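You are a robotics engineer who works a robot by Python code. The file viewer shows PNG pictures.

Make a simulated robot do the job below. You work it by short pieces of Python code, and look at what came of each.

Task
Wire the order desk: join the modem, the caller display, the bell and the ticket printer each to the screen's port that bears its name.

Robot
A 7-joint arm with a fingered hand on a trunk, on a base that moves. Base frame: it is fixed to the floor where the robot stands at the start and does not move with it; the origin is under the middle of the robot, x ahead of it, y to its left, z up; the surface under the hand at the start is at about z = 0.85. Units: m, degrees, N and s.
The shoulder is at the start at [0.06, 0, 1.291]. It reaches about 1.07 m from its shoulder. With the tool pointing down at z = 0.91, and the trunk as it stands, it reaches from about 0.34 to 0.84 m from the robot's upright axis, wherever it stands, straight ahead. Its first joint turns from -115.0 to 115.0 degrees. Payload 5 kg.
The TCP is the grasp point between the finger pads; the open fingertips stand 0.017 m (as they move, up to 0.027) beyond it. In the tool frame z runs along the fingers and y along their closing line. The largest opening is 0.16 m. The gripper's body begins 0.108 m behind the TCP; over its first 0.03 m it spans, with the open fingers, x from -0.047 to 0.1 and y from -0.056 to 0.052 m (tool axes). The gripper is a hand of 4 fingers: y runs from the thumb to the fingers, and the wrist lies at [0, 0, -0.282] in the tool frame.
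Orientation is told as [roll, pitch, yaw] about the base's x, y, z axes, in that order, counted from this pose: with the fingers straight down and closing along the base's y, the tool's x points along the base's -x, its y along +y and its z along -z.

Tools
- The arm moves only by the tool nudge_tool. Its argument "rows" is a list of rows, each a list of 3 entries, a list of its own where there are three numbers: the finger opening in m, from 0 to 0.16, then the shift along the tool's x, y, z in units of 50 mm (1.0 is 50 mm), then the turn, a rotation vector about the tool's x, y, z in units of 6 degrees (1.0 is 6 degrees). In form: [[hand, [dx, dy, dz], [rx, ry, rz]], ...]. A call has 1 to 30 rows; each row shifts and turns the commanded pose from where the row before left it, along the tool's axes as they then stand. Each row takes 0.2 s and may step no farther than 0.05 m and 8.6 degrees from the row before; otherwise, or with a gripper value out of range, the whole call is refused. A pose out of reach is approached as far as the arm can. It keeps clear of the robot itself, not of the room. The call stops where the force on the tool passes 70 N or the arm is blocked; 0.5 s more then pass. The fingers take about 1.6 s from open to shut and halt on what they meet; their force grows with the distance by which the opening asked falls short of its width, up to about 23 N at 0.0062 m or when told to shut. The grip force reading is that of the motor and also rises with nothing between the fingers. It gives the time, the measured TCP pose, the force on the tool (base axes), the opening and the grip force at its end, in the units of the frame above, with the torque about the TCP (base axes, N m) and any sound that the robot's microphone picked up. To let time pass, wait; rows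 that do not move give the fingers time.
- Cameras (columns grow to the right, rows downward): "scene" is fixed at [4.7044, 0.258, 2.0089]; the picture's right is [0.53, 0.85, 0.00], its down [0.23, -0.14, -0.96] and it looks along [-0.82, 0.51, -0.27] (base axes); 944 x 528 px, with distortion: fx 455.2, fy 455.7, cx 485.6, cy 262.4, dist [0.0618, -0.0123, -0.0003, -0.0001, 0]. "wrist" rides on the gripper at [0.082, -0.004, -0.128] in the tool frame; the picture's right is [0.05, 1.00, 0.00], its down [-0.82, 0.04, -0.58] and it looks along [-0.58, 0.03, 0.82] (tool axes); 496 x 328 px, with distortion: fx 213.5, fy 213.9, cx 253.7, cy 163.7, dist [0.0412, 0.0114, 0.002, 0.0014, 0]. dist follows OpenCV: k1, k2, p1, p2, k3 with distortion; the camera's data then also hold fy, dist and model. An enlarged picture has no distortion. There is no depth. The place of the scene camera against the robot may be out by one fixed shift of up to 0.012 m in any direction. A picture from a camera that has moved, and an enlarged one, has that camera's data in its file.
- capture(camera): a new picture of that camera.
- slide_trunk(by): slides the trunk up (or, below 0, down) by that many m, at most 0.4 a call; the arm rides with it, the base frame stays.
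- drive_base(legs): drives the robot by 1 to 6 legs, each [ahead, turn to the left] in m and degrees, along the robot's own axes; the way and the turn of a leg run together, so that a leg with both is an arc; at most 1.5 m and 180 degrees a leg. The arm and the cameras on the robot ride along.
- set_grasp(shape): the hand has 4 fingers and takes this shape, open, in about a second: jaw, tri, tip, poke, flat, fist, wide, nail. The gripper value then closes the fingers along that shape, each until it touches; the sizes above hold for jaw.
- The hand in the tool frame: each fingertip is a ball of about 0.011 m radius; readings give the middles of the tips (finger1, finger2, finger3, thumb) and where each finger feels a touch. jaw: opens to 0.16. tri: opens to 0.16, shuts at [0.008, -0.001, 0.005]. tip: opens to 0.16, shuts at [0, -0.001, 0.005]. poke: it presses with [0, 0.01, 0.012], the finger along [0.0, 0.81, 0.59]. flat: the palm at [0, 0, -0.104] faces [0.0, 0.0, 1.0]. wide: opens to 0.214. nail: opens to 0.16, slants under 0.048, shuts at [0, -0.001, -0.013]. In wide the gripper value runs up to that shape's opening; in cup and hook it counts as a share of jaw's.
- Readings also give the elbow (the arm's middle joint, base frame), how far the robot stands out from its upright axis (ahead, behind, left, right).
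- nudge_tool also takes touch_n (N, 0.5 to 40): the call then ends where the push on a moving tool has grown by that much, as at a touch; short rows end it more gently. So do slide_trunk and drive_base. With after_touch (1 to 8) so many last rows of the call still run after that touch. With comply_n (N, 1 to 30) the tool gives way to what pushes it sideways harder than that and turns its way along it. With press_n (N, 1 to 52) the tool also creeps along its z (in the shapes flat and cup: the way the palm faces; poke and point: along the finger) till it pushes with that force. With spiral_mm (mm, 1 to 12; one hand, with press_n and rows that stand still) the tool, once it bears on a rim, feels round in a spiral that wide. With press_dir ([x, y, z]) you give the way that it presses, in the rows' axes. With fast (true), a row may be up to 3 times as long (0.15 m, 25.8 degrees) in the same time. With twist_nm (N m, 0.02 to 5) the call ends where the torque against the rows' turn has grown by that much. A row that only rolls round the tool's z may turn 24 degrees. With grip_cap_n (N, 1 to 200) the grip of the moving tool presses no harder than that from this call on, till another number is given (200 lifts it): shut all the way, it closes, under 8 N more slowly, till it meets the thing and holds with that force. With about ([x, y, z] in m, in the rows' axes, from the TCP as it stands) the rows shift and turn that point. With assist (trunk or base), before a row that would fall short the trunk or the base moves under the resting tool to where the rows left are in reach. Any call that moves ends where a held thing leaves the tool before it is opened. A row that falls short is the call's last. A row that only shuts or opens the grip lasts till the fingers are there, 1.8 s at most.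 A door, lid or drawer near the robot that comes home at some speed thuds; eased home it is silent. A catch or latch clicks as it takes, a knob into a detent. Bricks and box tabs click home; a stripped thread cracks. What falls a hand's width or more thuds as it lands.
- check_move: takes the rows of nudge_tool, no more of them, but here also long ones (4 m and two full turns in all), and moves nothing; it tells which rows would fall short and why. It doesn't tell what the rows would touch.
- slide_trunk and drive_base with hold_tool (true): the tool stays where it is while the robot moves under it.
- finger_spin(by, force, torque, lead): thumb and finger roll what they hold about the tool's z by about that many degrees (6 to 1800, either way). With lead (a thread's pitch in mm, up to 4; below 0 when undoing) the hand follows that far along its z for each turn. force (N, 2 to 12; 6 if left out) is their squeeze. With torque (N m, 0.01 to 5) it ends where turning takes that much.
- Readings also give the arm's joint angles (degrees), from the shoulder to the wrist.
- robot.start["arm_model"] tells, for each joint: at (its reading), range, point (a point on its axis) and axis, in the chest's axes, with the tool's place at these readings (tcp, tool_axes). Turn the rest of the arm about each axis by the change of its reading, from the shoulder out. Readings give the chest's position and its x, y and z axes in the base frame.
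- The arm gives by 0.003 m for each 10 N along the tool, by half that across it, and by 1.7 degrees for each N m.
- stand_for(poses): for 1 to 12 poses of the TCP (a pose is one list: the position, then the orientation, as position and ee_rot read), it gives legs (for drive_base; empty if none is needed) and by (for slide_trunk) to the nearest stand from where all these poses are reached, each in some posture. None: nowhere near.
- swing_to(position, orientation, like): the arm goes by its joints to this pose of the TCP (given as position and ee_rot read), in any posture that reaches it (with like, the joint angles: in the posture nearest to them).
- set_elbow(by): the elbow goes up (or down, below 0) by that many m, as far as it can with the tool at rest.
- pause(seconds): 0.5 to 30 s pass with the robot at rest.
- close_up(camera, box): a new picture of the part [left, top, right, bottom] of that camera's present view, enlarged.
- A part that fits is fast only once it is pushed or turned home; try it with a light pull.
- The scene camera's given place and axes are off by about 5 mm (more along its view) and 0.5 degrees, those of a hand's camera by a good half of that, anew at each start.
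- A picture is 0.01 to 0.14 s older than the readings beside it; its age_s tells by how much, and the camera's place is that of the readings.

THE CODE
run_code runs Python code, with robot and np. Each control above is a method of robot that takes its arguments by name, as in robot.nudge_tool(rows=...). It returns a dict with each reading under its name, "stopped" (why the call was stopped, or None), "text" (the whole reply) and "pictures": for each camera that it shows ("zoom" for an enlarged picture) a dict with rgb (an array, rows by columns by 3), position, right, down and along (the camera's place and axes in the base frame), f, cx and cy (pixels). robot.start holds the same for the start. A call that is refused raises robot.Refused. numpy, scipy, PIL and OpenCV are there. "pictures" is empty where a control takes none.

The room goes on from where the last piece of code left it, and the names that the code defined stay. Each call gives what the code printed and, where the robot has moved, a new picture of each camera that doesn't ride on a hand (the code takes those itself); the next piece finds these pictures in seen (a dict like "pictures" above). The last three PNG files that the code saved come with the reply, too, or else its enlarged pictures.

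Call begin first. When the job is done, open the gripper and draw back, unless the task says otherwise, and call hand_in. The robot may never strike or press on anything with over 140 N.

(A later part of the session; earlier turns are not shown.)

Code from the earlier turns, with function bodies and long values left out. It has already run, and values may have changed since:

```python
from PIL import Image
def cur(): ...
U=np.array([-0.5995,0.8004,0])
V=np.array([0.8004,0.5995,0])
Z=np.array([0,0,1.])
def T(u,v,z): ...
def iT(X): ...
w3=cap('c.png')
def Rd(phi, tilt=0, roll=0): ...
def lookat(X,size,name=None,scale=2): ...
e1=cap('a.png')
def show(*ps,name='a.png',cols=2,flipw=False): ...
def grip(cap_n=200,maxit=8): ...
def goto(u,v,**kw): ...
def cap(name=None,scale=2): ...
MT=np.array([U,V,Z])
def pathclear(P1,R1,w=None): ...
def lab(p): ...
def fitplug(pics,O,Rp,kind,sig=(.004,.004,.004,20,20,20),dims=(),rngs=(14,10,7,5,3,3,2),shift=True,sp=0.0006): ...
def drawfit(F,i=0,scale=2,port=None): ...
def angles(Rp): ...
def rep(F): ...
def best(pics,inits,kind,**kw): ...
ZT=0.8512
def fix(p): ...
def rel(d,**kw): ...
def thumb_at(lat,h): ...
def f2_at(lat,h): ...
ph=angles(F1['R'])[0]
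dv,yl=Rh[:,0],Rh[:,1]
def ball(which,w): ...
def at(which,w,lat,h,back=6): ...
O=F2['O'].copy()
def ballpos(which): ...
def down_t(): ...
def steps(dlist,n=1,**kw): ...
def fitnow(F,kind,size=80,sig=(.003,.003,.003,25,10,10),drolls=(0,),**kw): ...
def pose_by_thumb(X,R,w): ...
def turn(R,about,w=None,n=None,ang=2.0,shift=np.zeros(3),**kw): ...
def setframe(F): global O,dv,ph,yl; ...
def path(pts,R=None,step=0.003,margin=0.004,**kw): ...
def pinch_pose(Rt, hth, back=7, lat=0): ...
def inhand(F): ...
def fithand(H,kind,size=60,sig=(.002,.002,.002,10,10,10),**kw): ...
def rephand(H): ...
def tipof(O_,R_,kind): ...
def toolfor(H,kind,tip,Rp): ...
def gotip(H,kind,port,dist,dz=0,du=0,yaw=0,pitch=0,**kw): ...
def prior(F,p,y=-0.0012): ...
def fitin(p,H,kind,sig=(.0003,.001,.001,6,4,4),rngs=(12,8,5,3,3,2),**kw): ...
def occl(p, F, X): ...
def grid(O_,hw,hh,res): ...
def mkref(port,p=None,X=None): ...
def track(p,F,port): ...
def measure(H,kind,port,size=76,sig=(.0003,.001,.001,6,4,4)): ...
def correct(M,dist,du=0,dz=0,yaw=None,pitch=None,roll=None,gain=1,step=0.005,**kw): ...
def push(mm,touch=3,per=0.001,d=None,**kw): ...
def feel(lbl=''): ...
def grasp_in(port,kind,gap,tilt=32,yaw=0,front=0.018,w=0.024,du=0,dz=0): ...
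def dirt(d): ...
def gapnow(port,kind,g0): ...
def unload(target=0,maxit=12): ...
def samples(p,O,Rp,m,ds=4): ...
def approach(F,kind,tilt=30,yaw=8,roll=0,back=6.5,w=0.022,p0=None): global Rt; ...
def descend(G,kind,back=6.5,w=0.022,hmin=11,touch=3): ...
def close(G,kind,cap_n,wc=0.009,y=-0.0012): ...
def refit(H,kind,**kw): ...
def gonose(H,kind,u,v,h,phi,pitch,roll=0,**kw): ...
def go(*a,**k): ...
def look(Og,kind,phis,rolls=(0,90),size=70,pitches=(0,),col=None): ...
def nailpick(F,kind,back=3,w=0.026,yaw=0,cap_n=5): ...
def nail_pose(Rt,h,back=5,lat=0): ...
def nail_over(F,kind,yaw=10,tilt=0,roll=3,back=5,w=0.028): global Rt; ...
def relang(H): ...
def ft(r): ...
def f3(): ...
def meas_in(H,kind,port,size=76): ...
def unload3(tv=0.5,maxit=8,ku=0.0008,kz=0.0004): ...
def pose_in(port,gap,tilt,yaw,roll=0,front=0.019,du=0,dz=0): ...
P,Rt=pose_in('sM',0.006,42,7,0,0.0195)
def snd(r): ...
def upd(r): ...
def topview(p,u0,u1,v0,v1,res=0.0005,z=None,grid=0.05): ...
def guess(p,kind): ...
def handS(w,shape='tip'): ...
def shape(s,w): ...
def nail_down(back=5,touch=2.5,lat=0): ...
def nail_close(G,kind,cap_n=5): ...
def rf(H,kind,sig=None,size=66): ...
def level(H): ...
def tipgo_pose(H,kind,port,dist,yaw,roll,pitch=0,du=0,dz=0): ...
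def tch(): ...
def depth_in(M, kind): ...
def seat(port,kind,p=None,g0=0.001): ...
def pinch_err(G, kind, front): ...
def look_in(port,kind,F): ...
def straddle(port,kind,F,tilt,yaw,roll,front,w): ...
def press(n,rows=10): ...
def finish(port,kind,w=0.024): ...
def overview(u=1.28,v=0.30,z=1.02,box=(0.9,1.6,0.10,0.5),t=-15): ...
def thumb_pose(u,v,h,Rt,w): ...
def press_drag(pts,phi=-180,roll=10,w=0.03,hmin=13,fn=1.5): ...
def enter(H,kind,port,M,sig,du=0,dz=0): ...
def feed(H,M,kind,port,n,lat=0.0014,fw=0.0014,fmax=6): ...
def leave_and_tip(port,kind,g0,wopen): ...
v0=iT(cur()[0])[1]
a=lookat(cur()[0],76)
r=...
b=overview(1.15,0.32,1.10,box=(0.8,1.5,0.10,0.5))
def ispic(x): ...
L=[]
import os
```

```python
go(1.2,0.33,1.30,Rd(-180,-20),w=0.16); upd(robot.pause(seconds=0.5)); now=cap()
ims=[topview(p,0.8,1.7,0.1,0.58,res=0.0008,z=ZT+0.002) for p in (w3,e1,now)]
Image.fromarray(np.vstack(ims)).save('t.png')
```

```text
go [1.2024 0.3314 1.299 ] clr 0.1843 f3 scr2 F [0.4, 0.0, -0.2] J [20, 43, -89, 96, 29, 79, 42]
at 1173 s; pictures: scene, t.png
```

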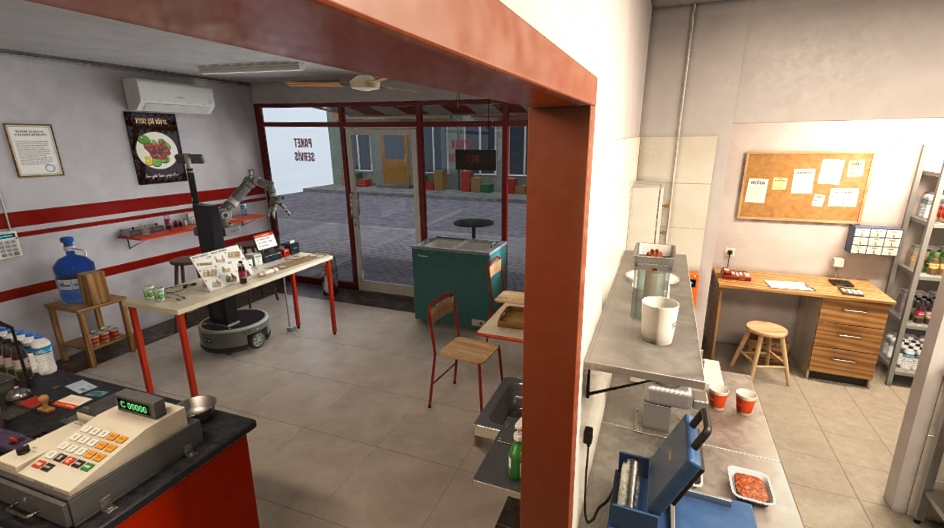

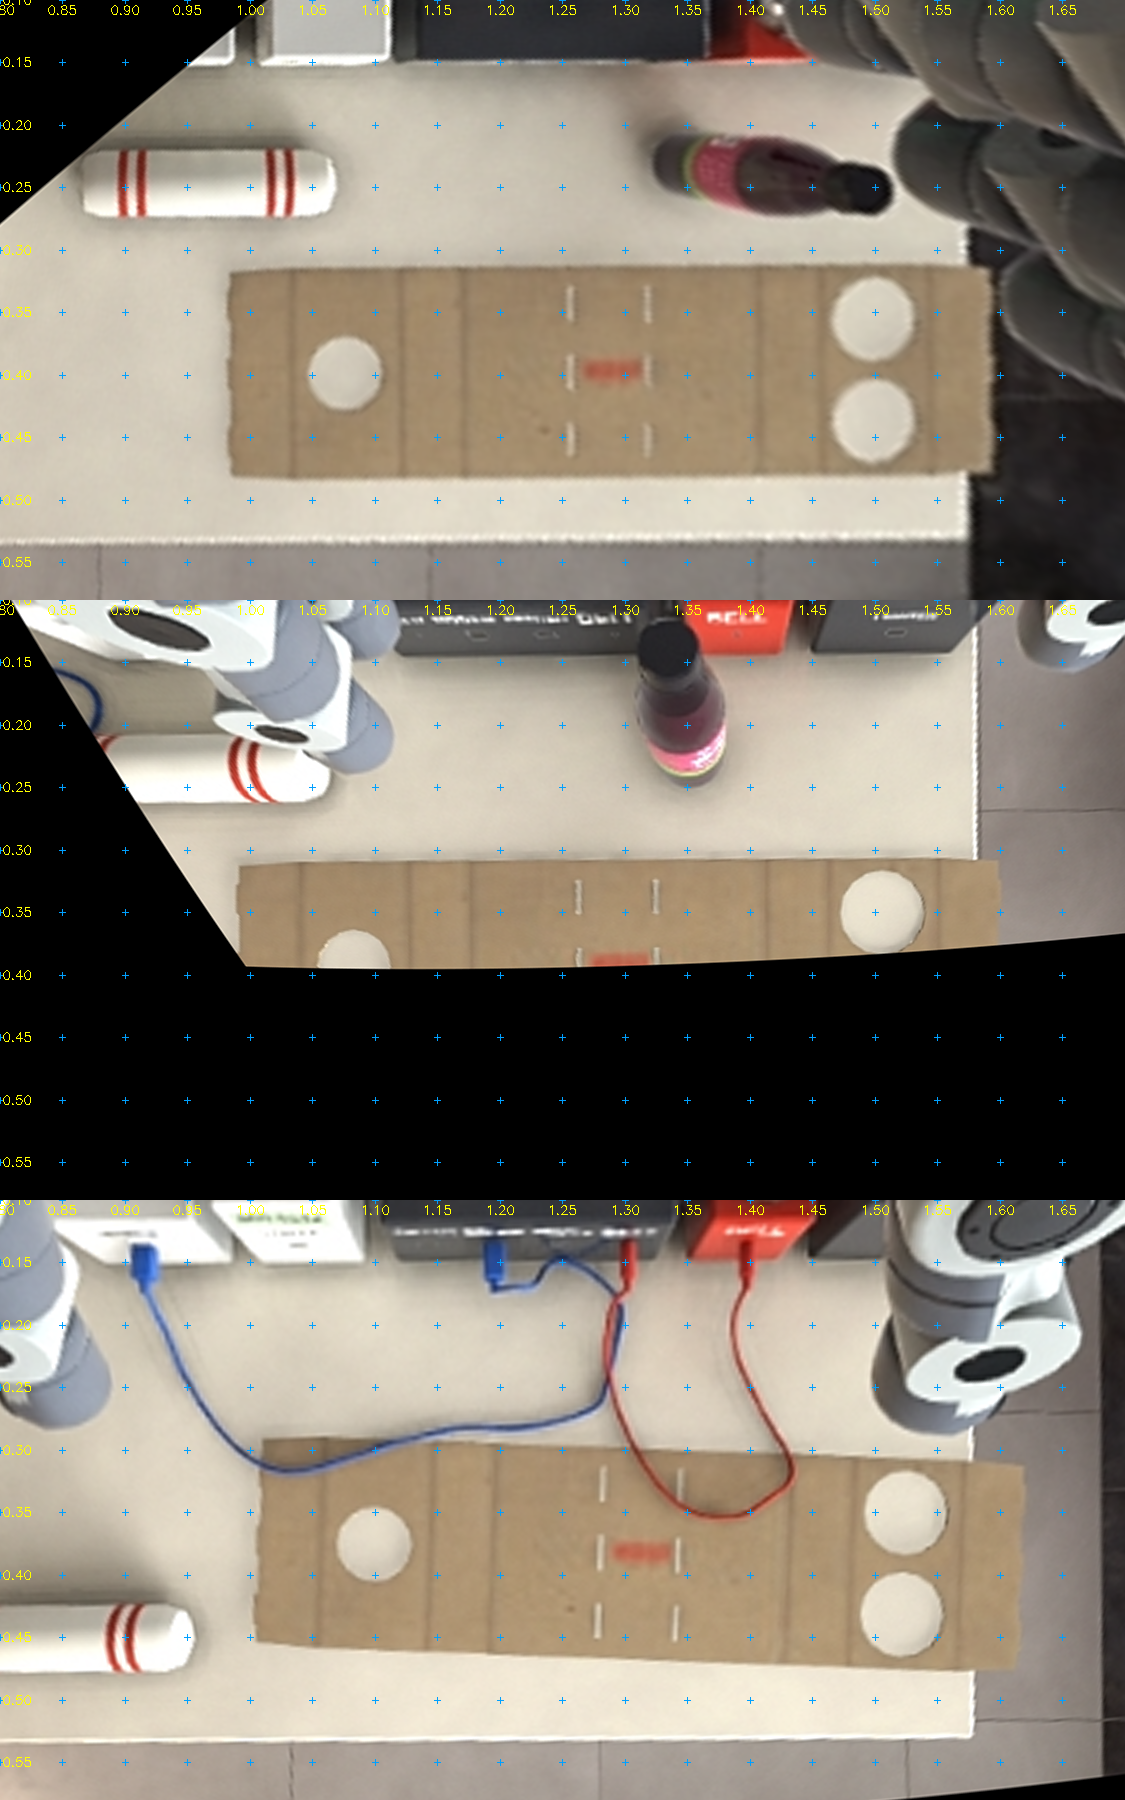

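```python
go(1.16,0.41,1.0,Rd(-180,0,10),w=0.03)
press_drag([(1.17,0.42),(1.149,0.436)],fn=1.5)
go(1.2,0.33,1.30,Rd(-180,-20),w=0.16); upd(robot.pause(seconds=0.5)); now=cap()
ims=[topview(p,0.8,1.7,0.1,0.58,res=0.0008,z=ZT+0.002) for p in (w3,now)]
Image.fromarray(np.vstack(ims)).save('t.png')
```

```text
go [1.1584 0.4061 1.0011] clr 0.143 f2 wrap F [-0.6, 0.2, 0.3] J [48, 75, -66, 72, 34, 82, 46]  
go [1.143  0.4225 0.9316] clr 0.0784 f1 wrap F [-0.4, -0.8, 0.4] J [53, 81, -63, 66, 38, 78, 48]  
go [1.1441 0.4206 0.8852] clr 0.0534 f1 wrap F [-0.3, -0.3, -0.1] J [54, 85, -61, 65, 41, 74, 50]  
h 16.7 [-0.2, -0.5, 0.8] [None, None, None, [0, -30, 19]]
None [-0.4, 0.6, -0.4] [1.1222 0.4359 0.8759]
go [1.2017 0.3287 1.2972] clr 0.0699 f1 wrap F [0.0, -0.2, -0.3] J [20, 42, -88, 97, 28, 77, 43]
at 1187 s; pictures: scene, t.png
```

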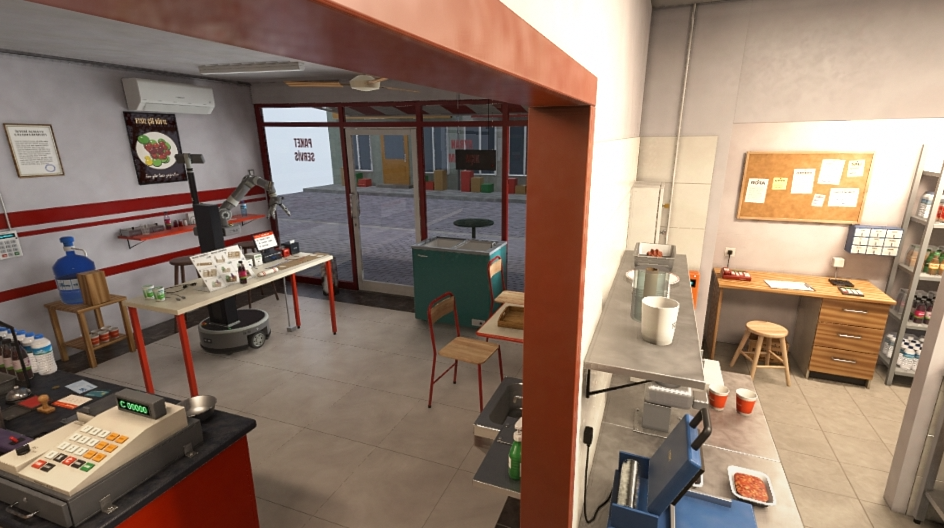

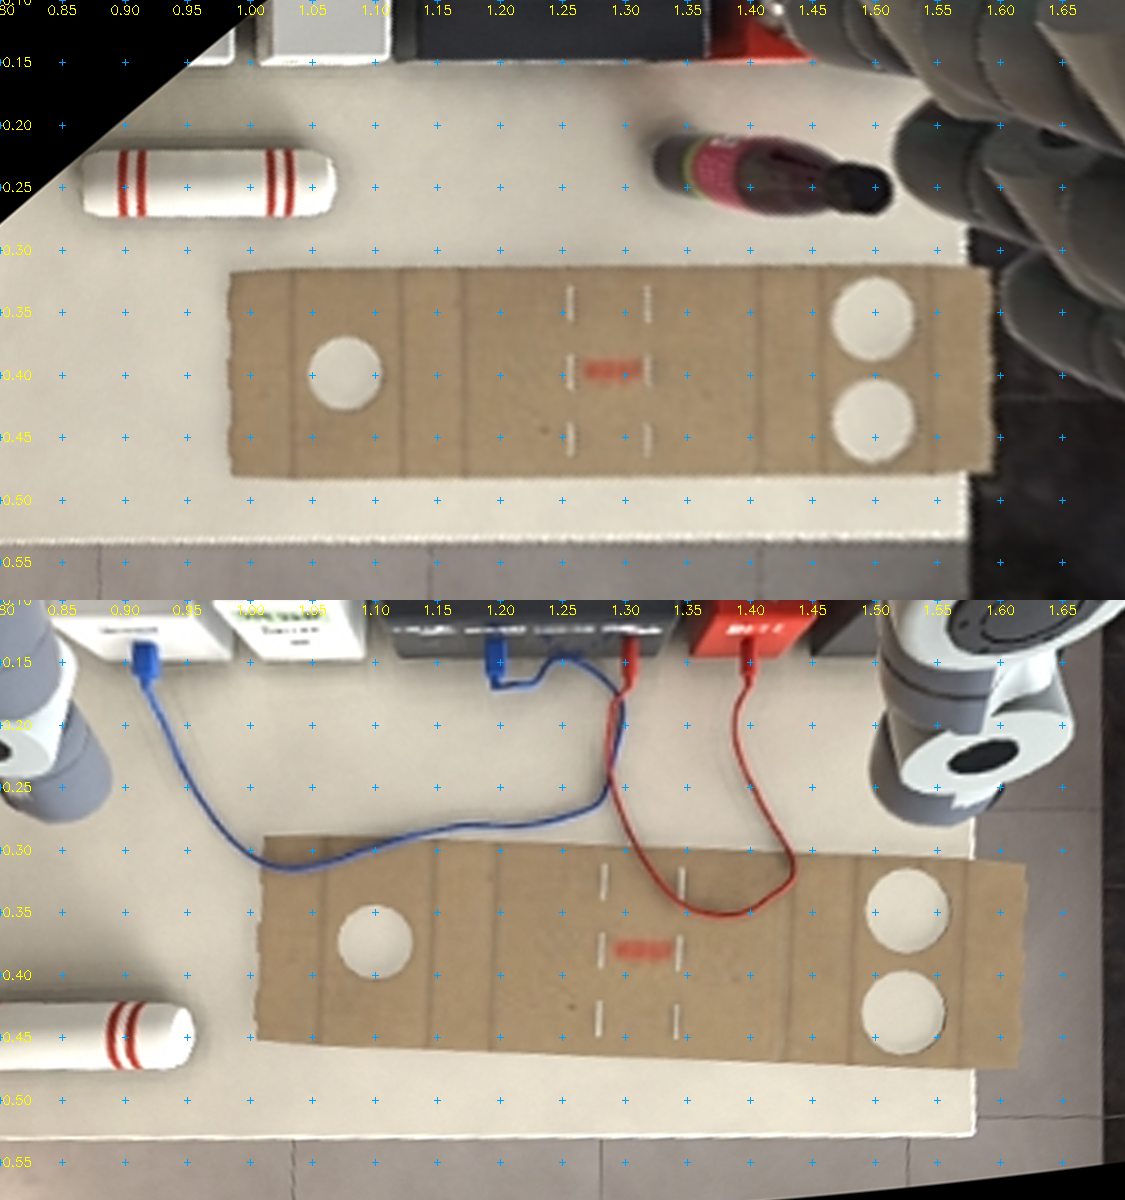

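```python
def press_drag(pts,phi=-180,roll=10,w=0.03,hmin=12,fn=2.5,step=0.003):
    Rt=Rd(phi,0,roll)
    go(*iT(thumb_pose(*pts[0],70,Rt,w)),Rt,w=w,margin=0.003); go(*iT(thumb_pose(*pts[0],26,Rt,w)),margin=0.002,step=0.01)
    r=path([thumb_pose(*pts[0],hmin,Rt,w)],step=0.001,touch_n=2,margin=-0.002)
    r=steps([[0,0,0]]*5,press_n=fn,press_dir=dirt(-Z)); P,R=cur(); h=((P+R@ball('t',w))[2]-ZT)*1000; print('h',round(h,1),r['contact_force'],tch())
    for a,b in zip(pts[:-1],pts[1:]):
        d=T(*b,0)-T(*a,0); n=int(np.ceil(np.linalg.norm(d)/step))
        r=steps([d/n]*n,press_n=fn,press_dir=dirt(-Z)); print(r['stopped'],r['contact_force'],iT(cur()[0]))
    steps([Z*0.008]*6)
go(1.16,0.41,1.0,Rd(-180,0,10),w=0.03)
press_drag([(1.17,0.42),(1.149,0.436)],fn=3,step=0.002)
go(1.2,0.33,1.30,Rd(-180,-20),w=0.16); upd(robot.pause(seconds=0.5)); now=cap()
ims=[topview(p,0.8,1.7,0.1,0.58,res=0.0008,z=ZT+0.002) for p in (w3,now)]
Image.fromarray(np.vstack(ims)).save('t.png')
```

```text
go [1.1602 0.4092 1.0031] clr 0.143 f2 wrap F [-0.4, 1.4, -0.2] J [50, 73, -64, 71, 32, 81, 48]  
go [1.1438 0.4215 0.93  ] clr 0.0784 f1 wrap F [-0.1, -0.1, 0.8] J [53, 80, -62, 67, 36, 76, 50]  
go [1.1406 0.4212 0.8859] clr 0.0536 f1 wrap F [-0.2, -0.4, -0.5] J [54, 84, -60, 65, 39, 73, 51]  
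h 16.2 [-0.7, -0.7, 3.8] [None, None, None, [-2, -30, 19]]
None [-1.7, 0.7, 2.9] [1.1222 0.4351 0.8755]
go [1.1989 0.3295 1.2991] clr 0.0683 f1 wrap F [-0.9, 0.6, -0.6] J [20, 40, -87, 97, 27, 76, 45]
at 1204 s; pictures: scene, t.png
```

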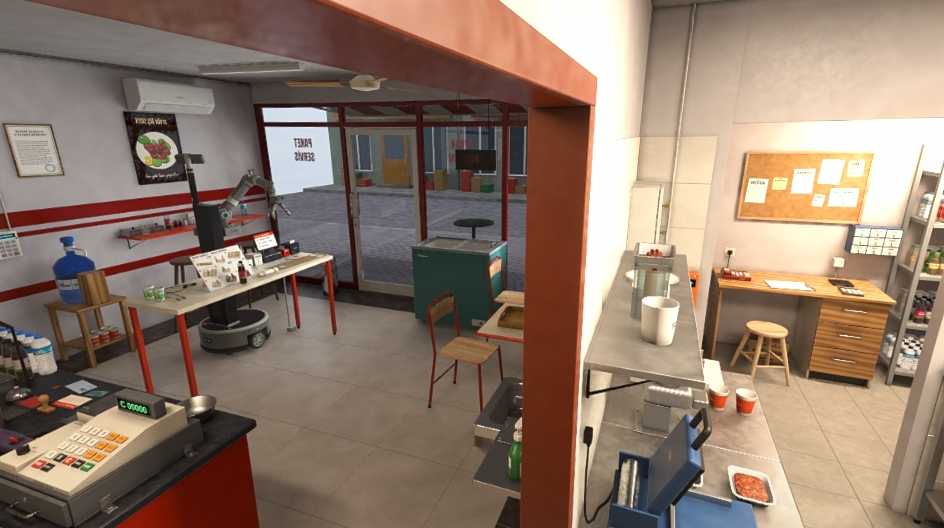

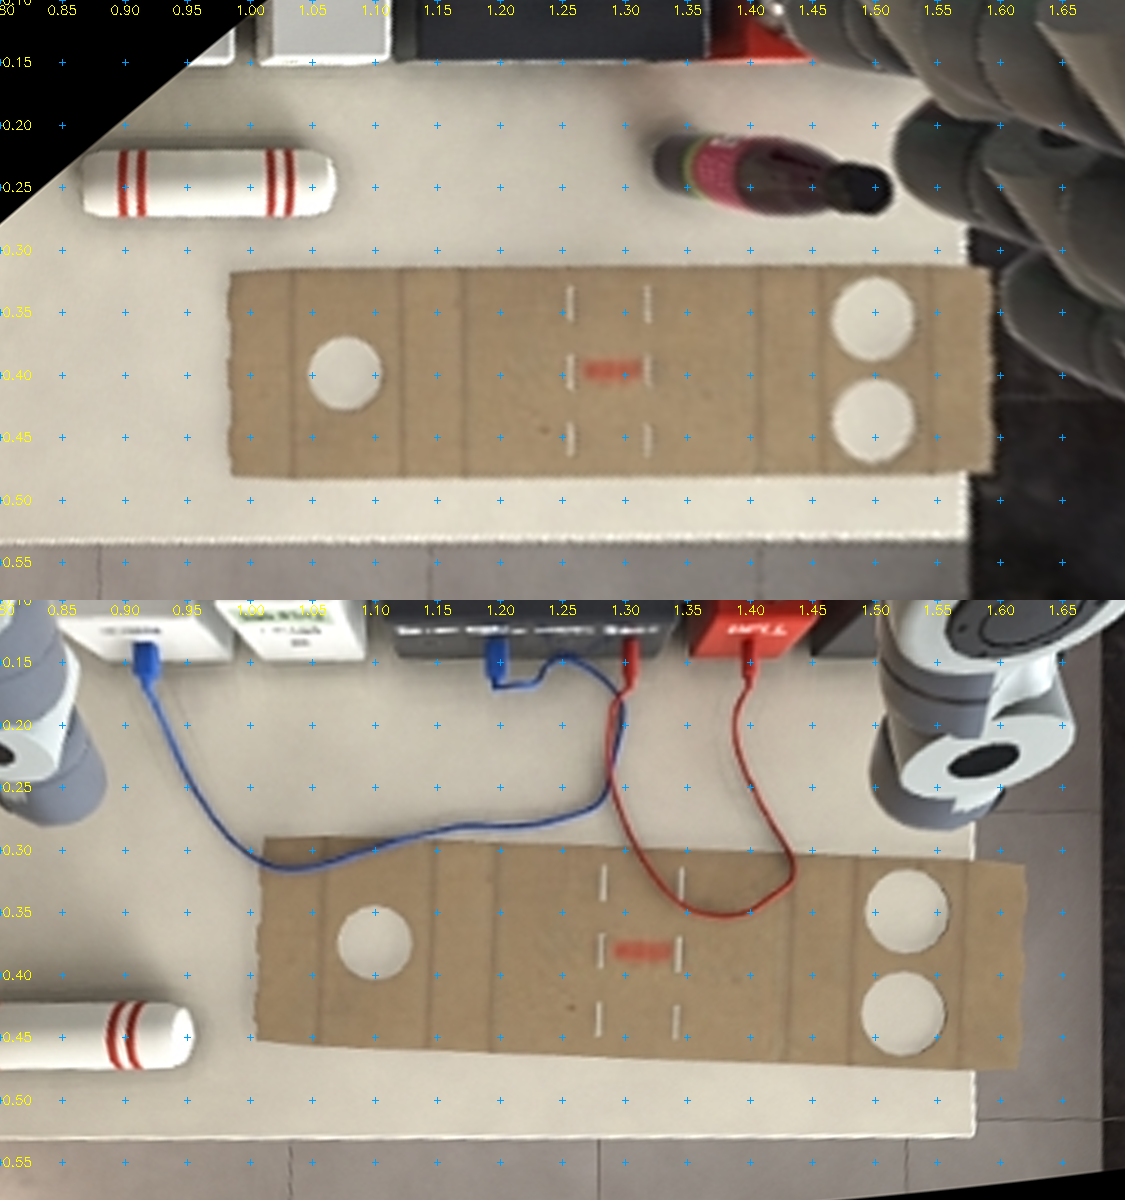

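```python
go(1.10,0.37,1.0,Rd(-180,0,10),w=0.03)
press_drag([(1.10,0.374),(1.10-0.034,0.374+0.036)],fn=2,step=0.002)
go(1.2,0.33,1.30,Rd(-180,-20),w=0.16); upd(robot.pause(seconds=0.5)); now=cap()
ims=[topview(p,0.8,1.7,0.1,0.58,res=0.0008,z=ZT+0.002) for p in (w3,now)]
Image.fromarray(np.vstack(ims)).save('t.png')
```

```text
go [1.0998 0.3709 1.0022] clr 0.1187 f2 wrap F [-0.1, -0.5, 0.5] J [50, 68, -63, 84, 34, 73, 42]  
go [1.0743 0.3755 0.9314] clr 0.0375 f1 wrap F [0.0, -0.1, 0.8] J [54, 74, -58, 81, 39, 68, 41]  
go [1.072  0.3737 0.8836] clr 0.0154 f1 wrap F [-1.0, -0.3, -0.1] J [55, 79, -57, 79, 43, 65, 42]  
h 13.6 [-0.7, -0.2, 1.0] [None, None, None, [5, -31, 18]]
None [-0.8, 0.7, 2.5] [1.0401 0.4072 0.8734]
go [1.1998 0.3325 1.2972] clr 0.032 f2 wrap F [0.7, 0.8, 0.1] J [20, 39, -86, 97, 26, 74, 46]
at 1224 s; pictures: scene, t.png
```

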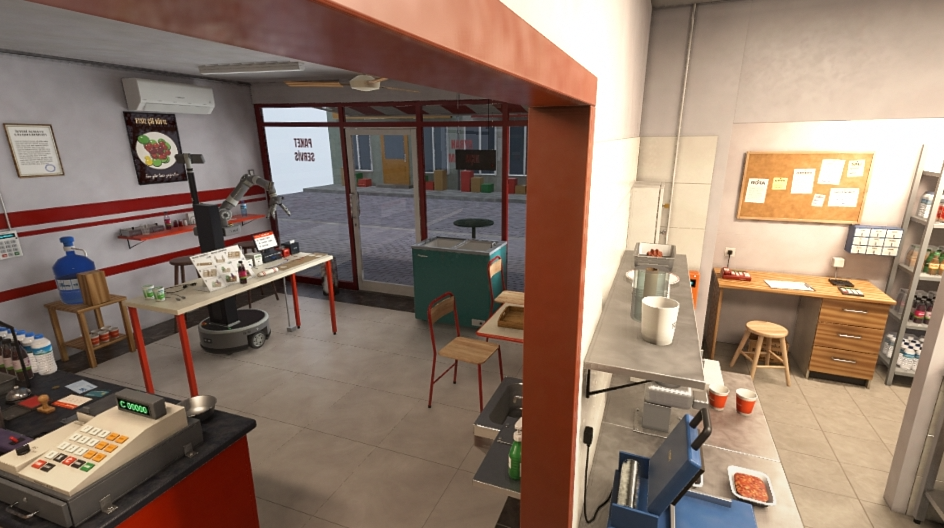

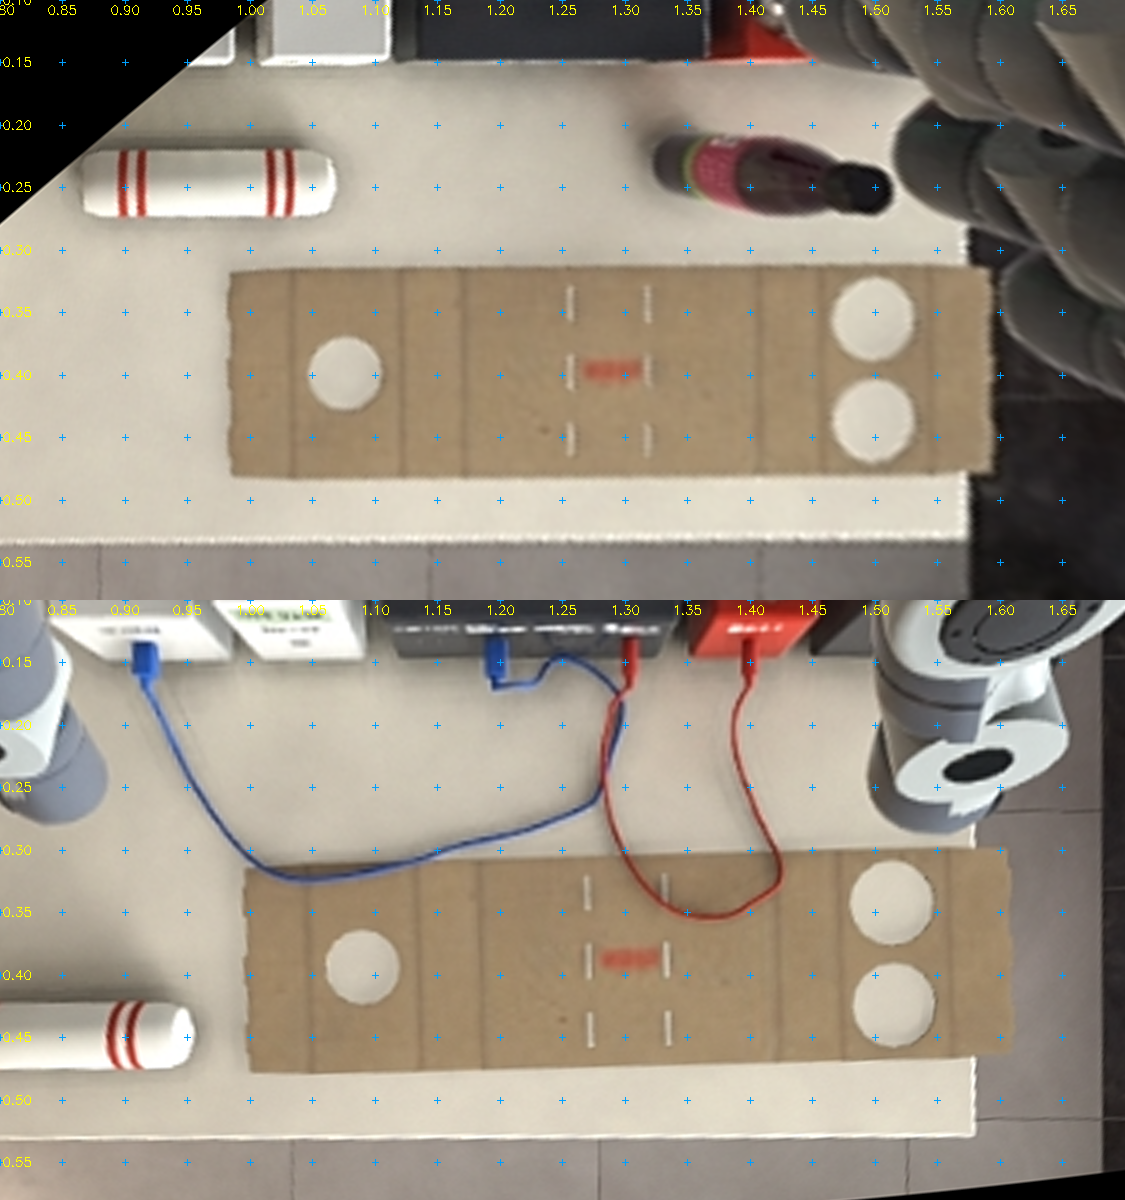

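```python
def sweep(pts,phi=-180,roll=10,w=0.03,lift=0.0008):
    Rt=Rd(phi,0,roll)
    go(*iT(thumb_pose(*pts[0],70,Rt,w)),Rt,w=w,margin=0.003); go(*iT(thumb_pose(*pts[0],24,Rt,w)),margin=0.002,step=0.01)
    r=path([thumb_pose(*pts[0],11,Rt,w)],step=0.001,touch_n=2,margin=-0.002); steps([Z*lift]); P,R=cur(); h=((P+R@ball('t',w))[2]-ZT)*1000; print('h',round(h,1),r['contact_force'],tch())
    for a,b in zip(pts[:-1],pts[1:]):
        d=T(*b,0)-T(*a,0); n=int(np.ceil(np.linalg.norm(d)/0.005)); c=pathclear(cur()[0]+d,Rt)
        if c[0]<0.002: raise Exception(str(c))
        r=steps([d/n]*n,touch_n=4); print(r['stopped'],r['contact_force'],iT(cur()[0]))
        if r['stopped']: break
    steps([Z*0.008]*6)
go(0.94,0.27,1.02,Rd(-180,0,10),w=0.03)
sweep([(0.93,0.275),(1.0,0.235),(1.07,0.205)])
b=overview(1.15,0.32,1.15,box=(0.8,1.5,0.10,0.5))
```

```text
go [0.9418 0.2698 1.021 ] clr 0.0266 f1 sign5 F [0.6, -0.4, -0.3] J [58, 58, -62, 104, 37, 61, 24]  
Traceback (most recent call last):
  File "code168", line 12, in <module>
    sweep([(0.93,0.275),(1.0,0.235),(1.07,0.205)])
    ~~~~~^^^^^^^^^^^^^^^^^^^^^^^^^^^^^^^^^^^^^^^^^
  File "code168", line 3, in sweep
    go(*iT(thumb_pose(*pts[0],70,Rt,w)),Rt,w=w,margin=0.003); go(*iT(thumb_pose(*pts[0],24,Rt,w)),margin=0.002,step=0.01)
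    ~~^^^^^^^^^^^^^^^^^^^^^^^^^^^^^^^^^^^^^^^^^^^^^^^^^^^^^^
  File "code82", line 4, in go
    r=_go(*a,**k)
  File "code33", line 60, in go
    if c[0]<margin: raise Exception('too close %s'%(c,))
                    ^^^^^^^^^^^^^^^^^^^^^^^^^^^^^^^^^^^^
Exception: too close (np.float64(-0.0021), 'f1', 'sign4')
at 1226 s; pictures: scene
```

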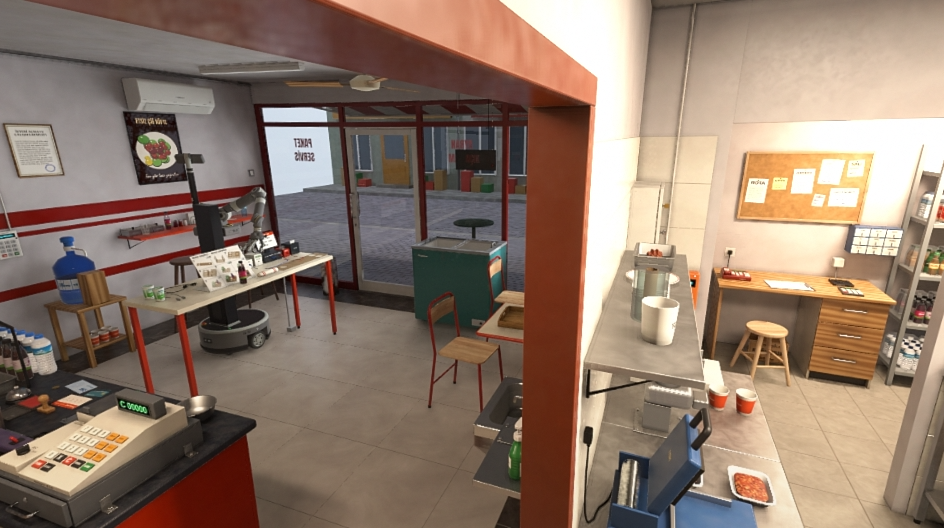

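```python
go(0.95,0.27,0.93)
sweep([(0.93,0.272),(1.0,0.235),(1.07,0.207)])
b=overview(1.15,0.32,1.15,box=(0.8,1.5,0.10,0.5))
```

```text
go [0.9515 0.2695 0.9283] clr 0.0287 f1 sign5 F [-0.2, 0.3, -0.4] J [61, 65, -55, 103, 47, 52, 24]  
go [0.9032 0.2711 0.9319] clr 0.007 f1 sign4 F [0.8, -0.1, 0.4] J [66, 66, -55, 100, 47, 54, 19]  
go [0.9005 0.2724 0.8829] clr 0.0138 f1 sign4 F [-0.4, -0.8, 0.2] J [68, 70, -52, 98, 52, 50, 19]  
h 13.5 [-0.6, 0.1, -0.2] [None, None, None, None]
None [0.8, -1.0, 0.9] [0.9731 0.2363 0.8766]
stopped in row 9: the force on the tool changed by as much as was asked; the commanded pose now lies on the row's line, as far along as the tool got [0.2, -0.2, -0.4] [1.0058 0.2226 0.8762]
go [1.1489 0.3178 1.1507] clr 0.0502 f3 modem F [-0.2, 0.3, -0.5] J [33, 42, -70, 107, 37, 60, 39]
at 1243 s; pictures: scene, t.png
```

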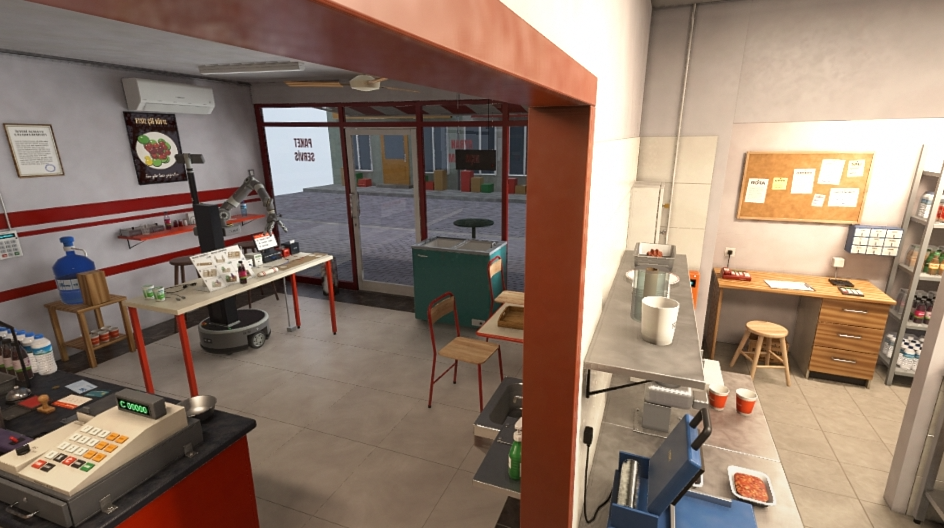

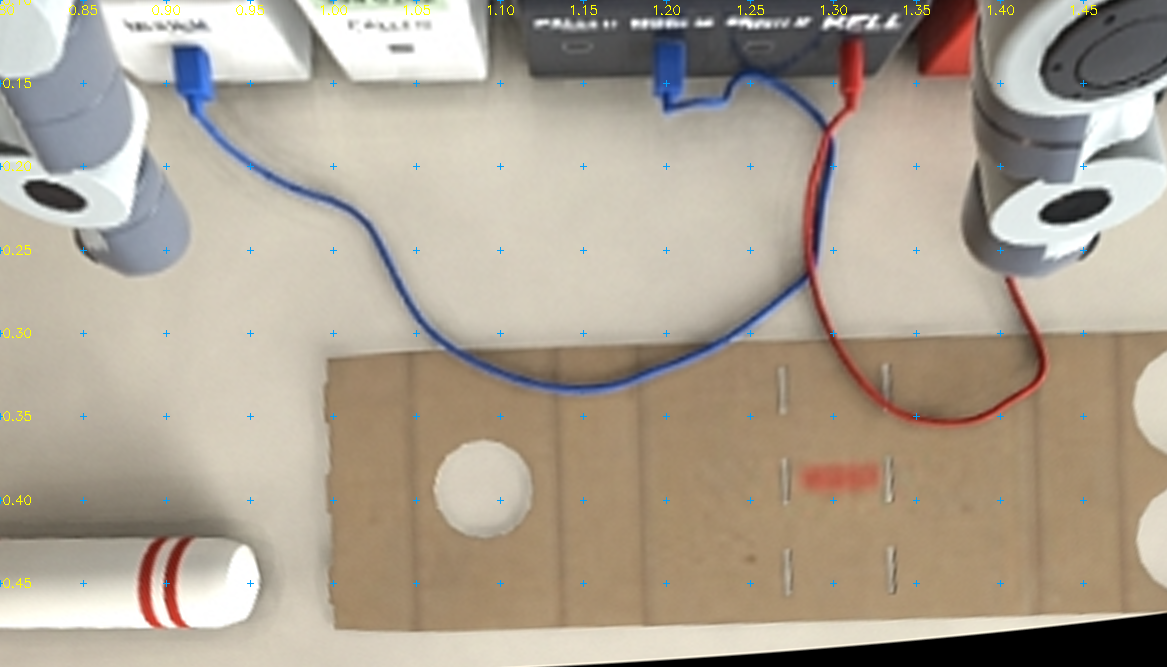

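```python
go(0.99,0.265,0.96,Rd(-180,0,10),w=0.03)
sweep([(1.005,0.268),(1.10,0.25)],lift=0.0012)
b=overview(1.15,0.32,1.15,box=(0.8,1.5,0.10,0.5))
```

```text
go [0.988  0.2648 0.9574] clr 0.0772 f1 sign4 F [-0.7, -0.2, 0.1] J [55, 61, -57, 106, 43, 53, 28]  
go [0.9792 0.2686 0.9322] clr 0.0673 f1 sign4 F [-0.5, -0.2, 0.4] J [58, 64, -54, 104, 46, 52, 27]  
go [0.9793 0.2683 0.8836] clr 0.0628 f3 plug_modem F [0.3, 0.2, -0.7] J [60, 68, -50, 102, 50, 48, 27]  
h 14.9 [0.1, -1.0, 1.1] [None, None, None, None]
stopped in row 19: the force on the tool changed by as much as was asked; the commanded pose now lies on the row's line, as far along as the tool got [-0.1, -3.3, 2.6] [1.0601 0.252  0.8763]
go [1.1497 0.3206 1.1485] clr 0.0699 f3 caller F [-0.2, 0.9, -0.1] J [34, 41, -68, 107, 36, 59, 41]
at 1260 s; pictures: scene, t.png
```

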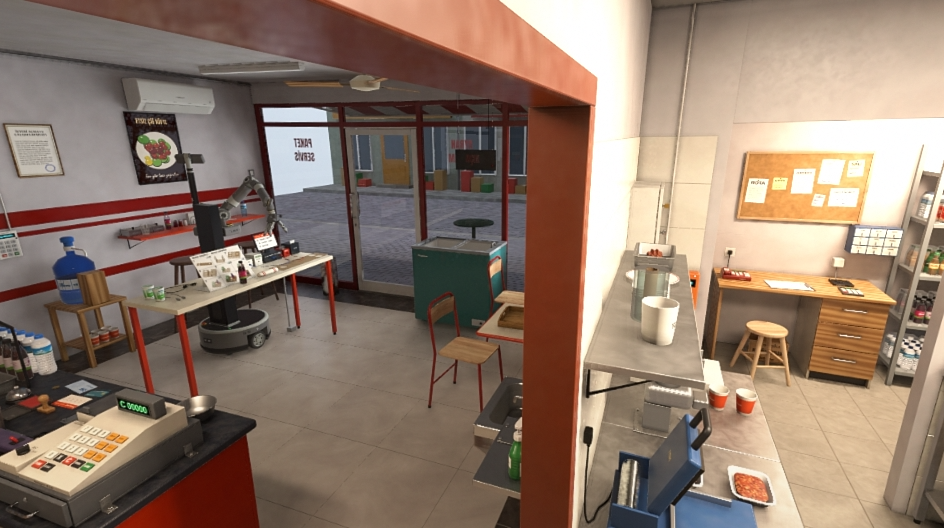

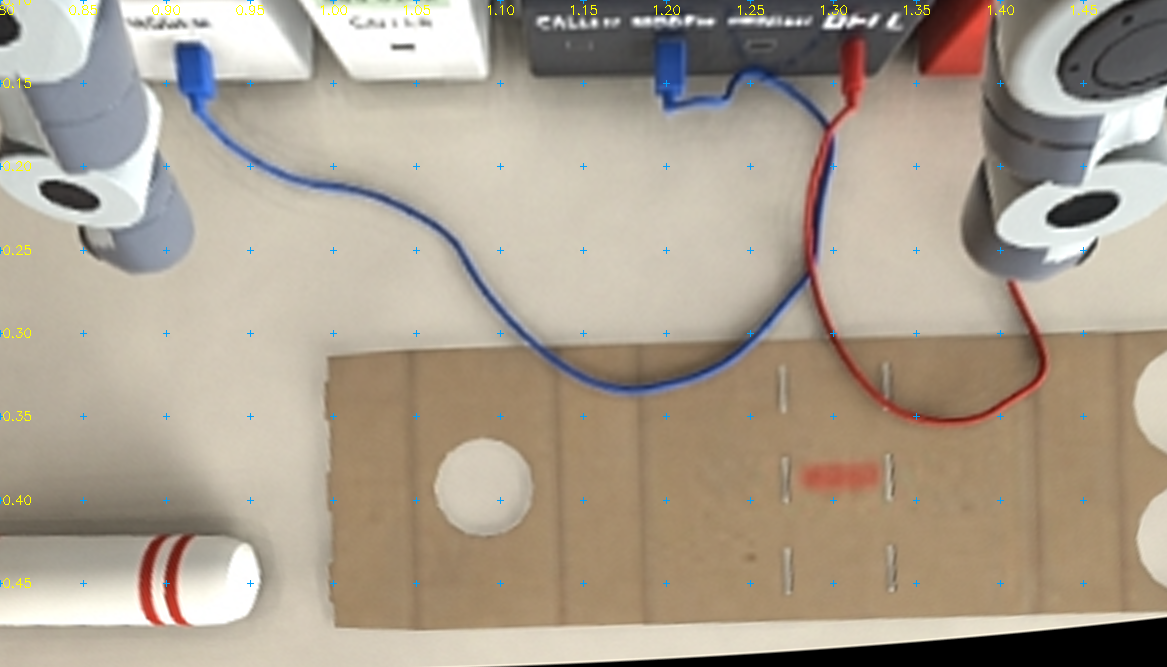

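```python
go(1.12,0.25,1.22,Rd(-180,0),w=0.06); go(1.08,0.12,1.23)
goto(0.43,-0.266)
go(0.38,0.11,1.05,Rd(-180,-12),w=0.16); upd(robot.pause(seconds=0.5)); b=cap()
Image.fromarray(topview(b,0.1,0.7,-0.03,0.25)).save('t.png')
show(lookat(T(0.40,0.13,ZT),110),b)
```

```text
go [1.1197 0.2518 1.2191] clr 0.1831 thumb scr2 F [-0.1, -0.6, -0.9] J [35, 35, -73, 102, 12, 83, 39]  
go [1.0806 0.1187 1.2326] clr 0.1082 thumb scr2 F [-0.7, 0.8, 1.1] J [3, 23, -104, 123, 4, 76, 39]  
legs [[-0.611, 0.0]] None
TCP uvz [0.4679 0.1236 1.2333] robot uv [ 0.4285 -0.2575] hd 127.4
go [0.3806 0.1092 1.0508] clr 0.0924 cam sign7 F [0.6, 0.4, 0.4] J [48, 26, -67, 142, 55, 36, 4]
at 1268 s; pictures: scene, t.png, a.png
```

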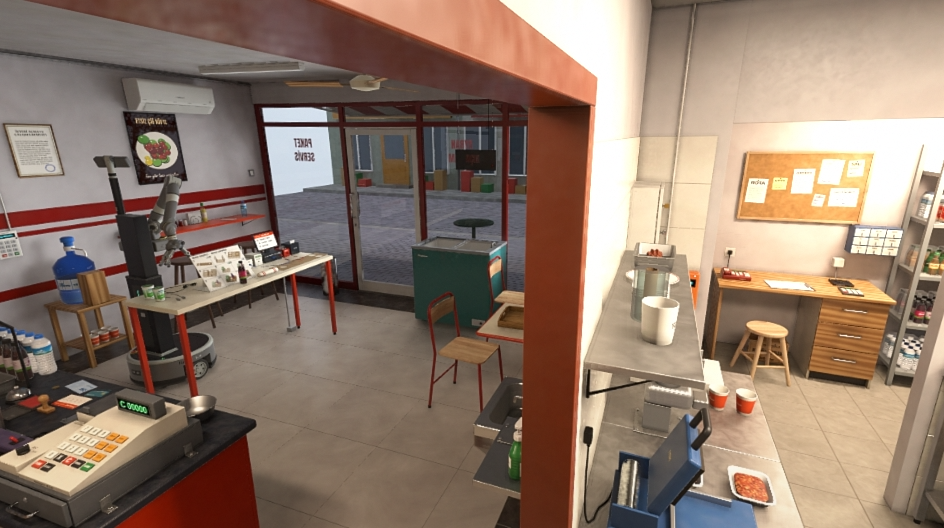

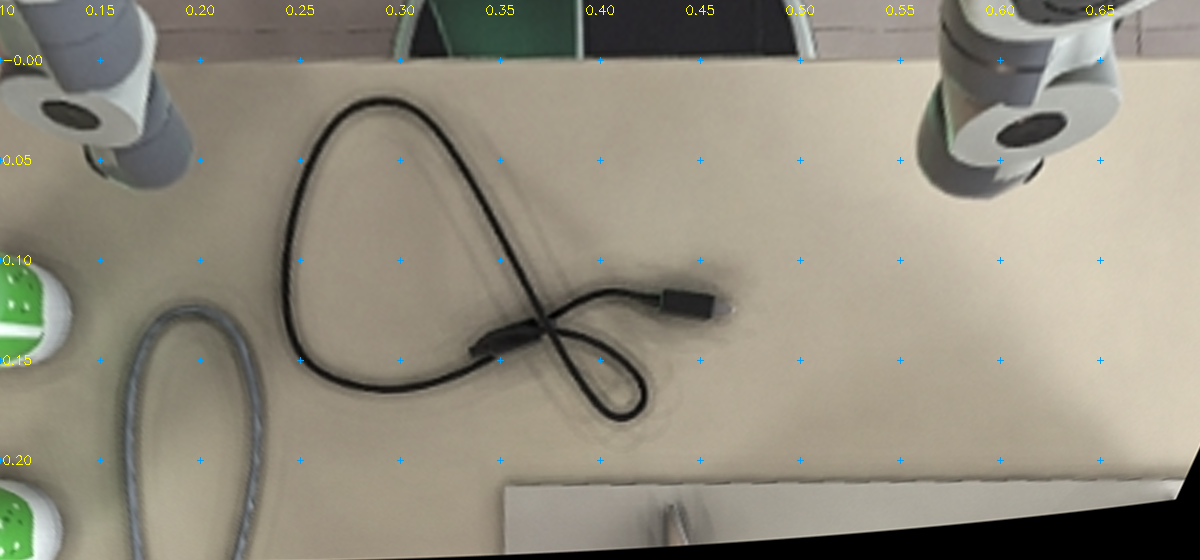

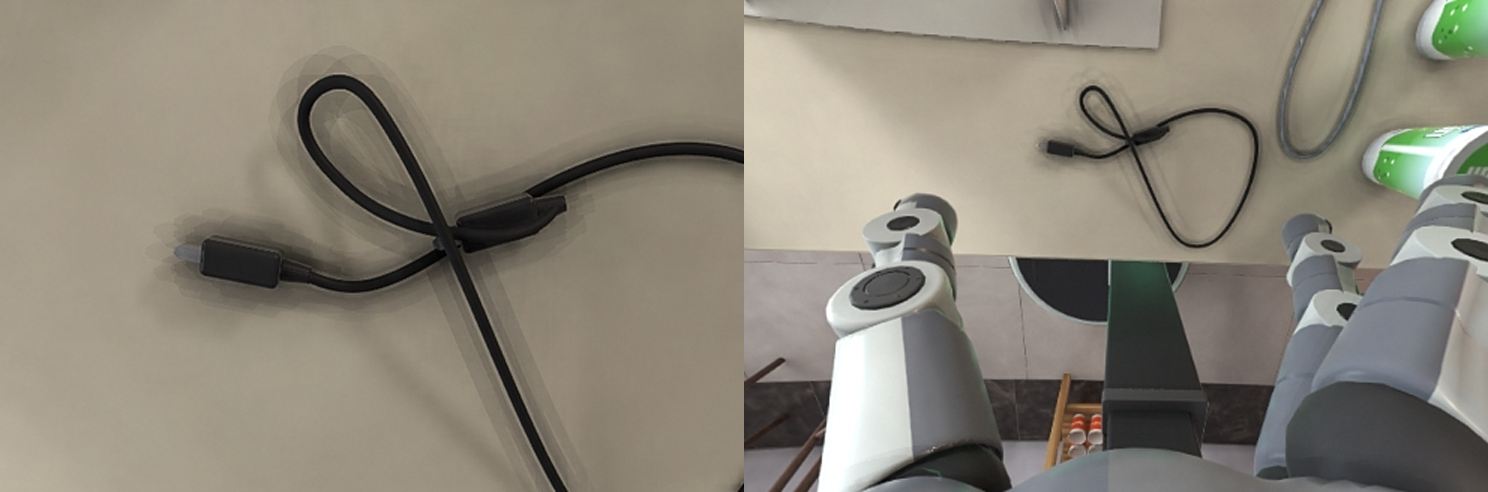

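```python
def flick(F,kind,back=3,roll=3):
    global Rt
    setframe(F); w=0.045; Rt=Rd(ph,0,roll)
    go(*iT(at('t',w,-25,45,back)),Rt,w=w,margin=0.003,ang=5)
    upd(robot.pause(seconds=0.5)); G=fitplug(F['pics'][-1:]+[lookat(O,70)],F['O'],F['R'],kind,sig=(.003,.003,.003,10,10,10),rngs=(20,14,10,7,5,3,3,2)); rep(G); setframe(G)
    r=path([at('t',w,-24.5,17,back)],step=0.004,touch_n=3,margin=0.001); print(r['stopped'],ballpos('t'))
    r=path([at('t',w,a,b,back) for a,b in((-10,20.8),(-2,24.3),(6,26.3),(14,26.3))],step=0.002,margin=0.001); print(r['stopped'],r['contact_force'],ballpos('t'))
    steps([Z*0.007]*4); upd(robot.pause(seconds=0.7))
    return O+yl*0.014
go(0.44,0.11,0.97,Rd(-230,0),w=0.06); go(0.45,0.118,0.915,Rd(-270,0))
F=look(T(0.445,0.121,ZT+0.008),'usb',[80,88,96],rolls=(90,),size=66,col='black')
Og=flick(F,'usb')
go(*iT(Og)[:2],0.91,Rd(ph,0),w=0.06)
F2=look(Og,'usb',[ph-15,ph,ph+15],rolls=(0,45,90),size=70,col='black')
show(drawfit(F),drawfit(F2),cap())
```

```text
go [0.4393 0.1101 0.9706] clr 0.0576 cam sign7 F [-0.6, -0.3, -1.0] J [42, 51, -63, 134, 60, 53, 57]  
go [0.451  0.1185 0.9131] clr 0.0356 thumb rib2_0.42 F [0.8, 0.0, 0.4] J [42, 63, -60, 132, 72, 59, 89]  
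O [0.4422 0.1237 0.8588] phi,pitch(down+),roll [81.7 -2.9 91.4] score 0.86 sd [0.36 0.74 0.05] [0.3 0.1 1.1]
go [0.4407 0.1131 0.9032] clr 0.0323 thumb rib1_0.42 F [0.4, -0.6, 0.0] J [44, 66, -59, 130, 69, 62, 98]  
O [0.4419 0.1235 0.8581] phi,pitch(down+),roll [81.7 -3.  91.1] score 0.87 sd [0.46 0.59 0.42] [0.2 0.1 0.7]
None [-24.3  16.8   2.7]
None [0.0, -0.2, 0.0] [12.9 28.3  4.8]
go [0.4453 0.112  0.9106] clr 0.0405 thumb rib2_0.42 F [0.0, 0.0, 0.1] J [42, 65, -60, 133, 73, 60, 96]  
O [0.4436 0.1192 0.8559] phi,pitch(down+),roll [98.8 -4.4 79.2] score 0.78 sd [0.37 0.6  0.45] [0.3 0.4 1.2]
at 1283 s; pictures: scene, a.png
```

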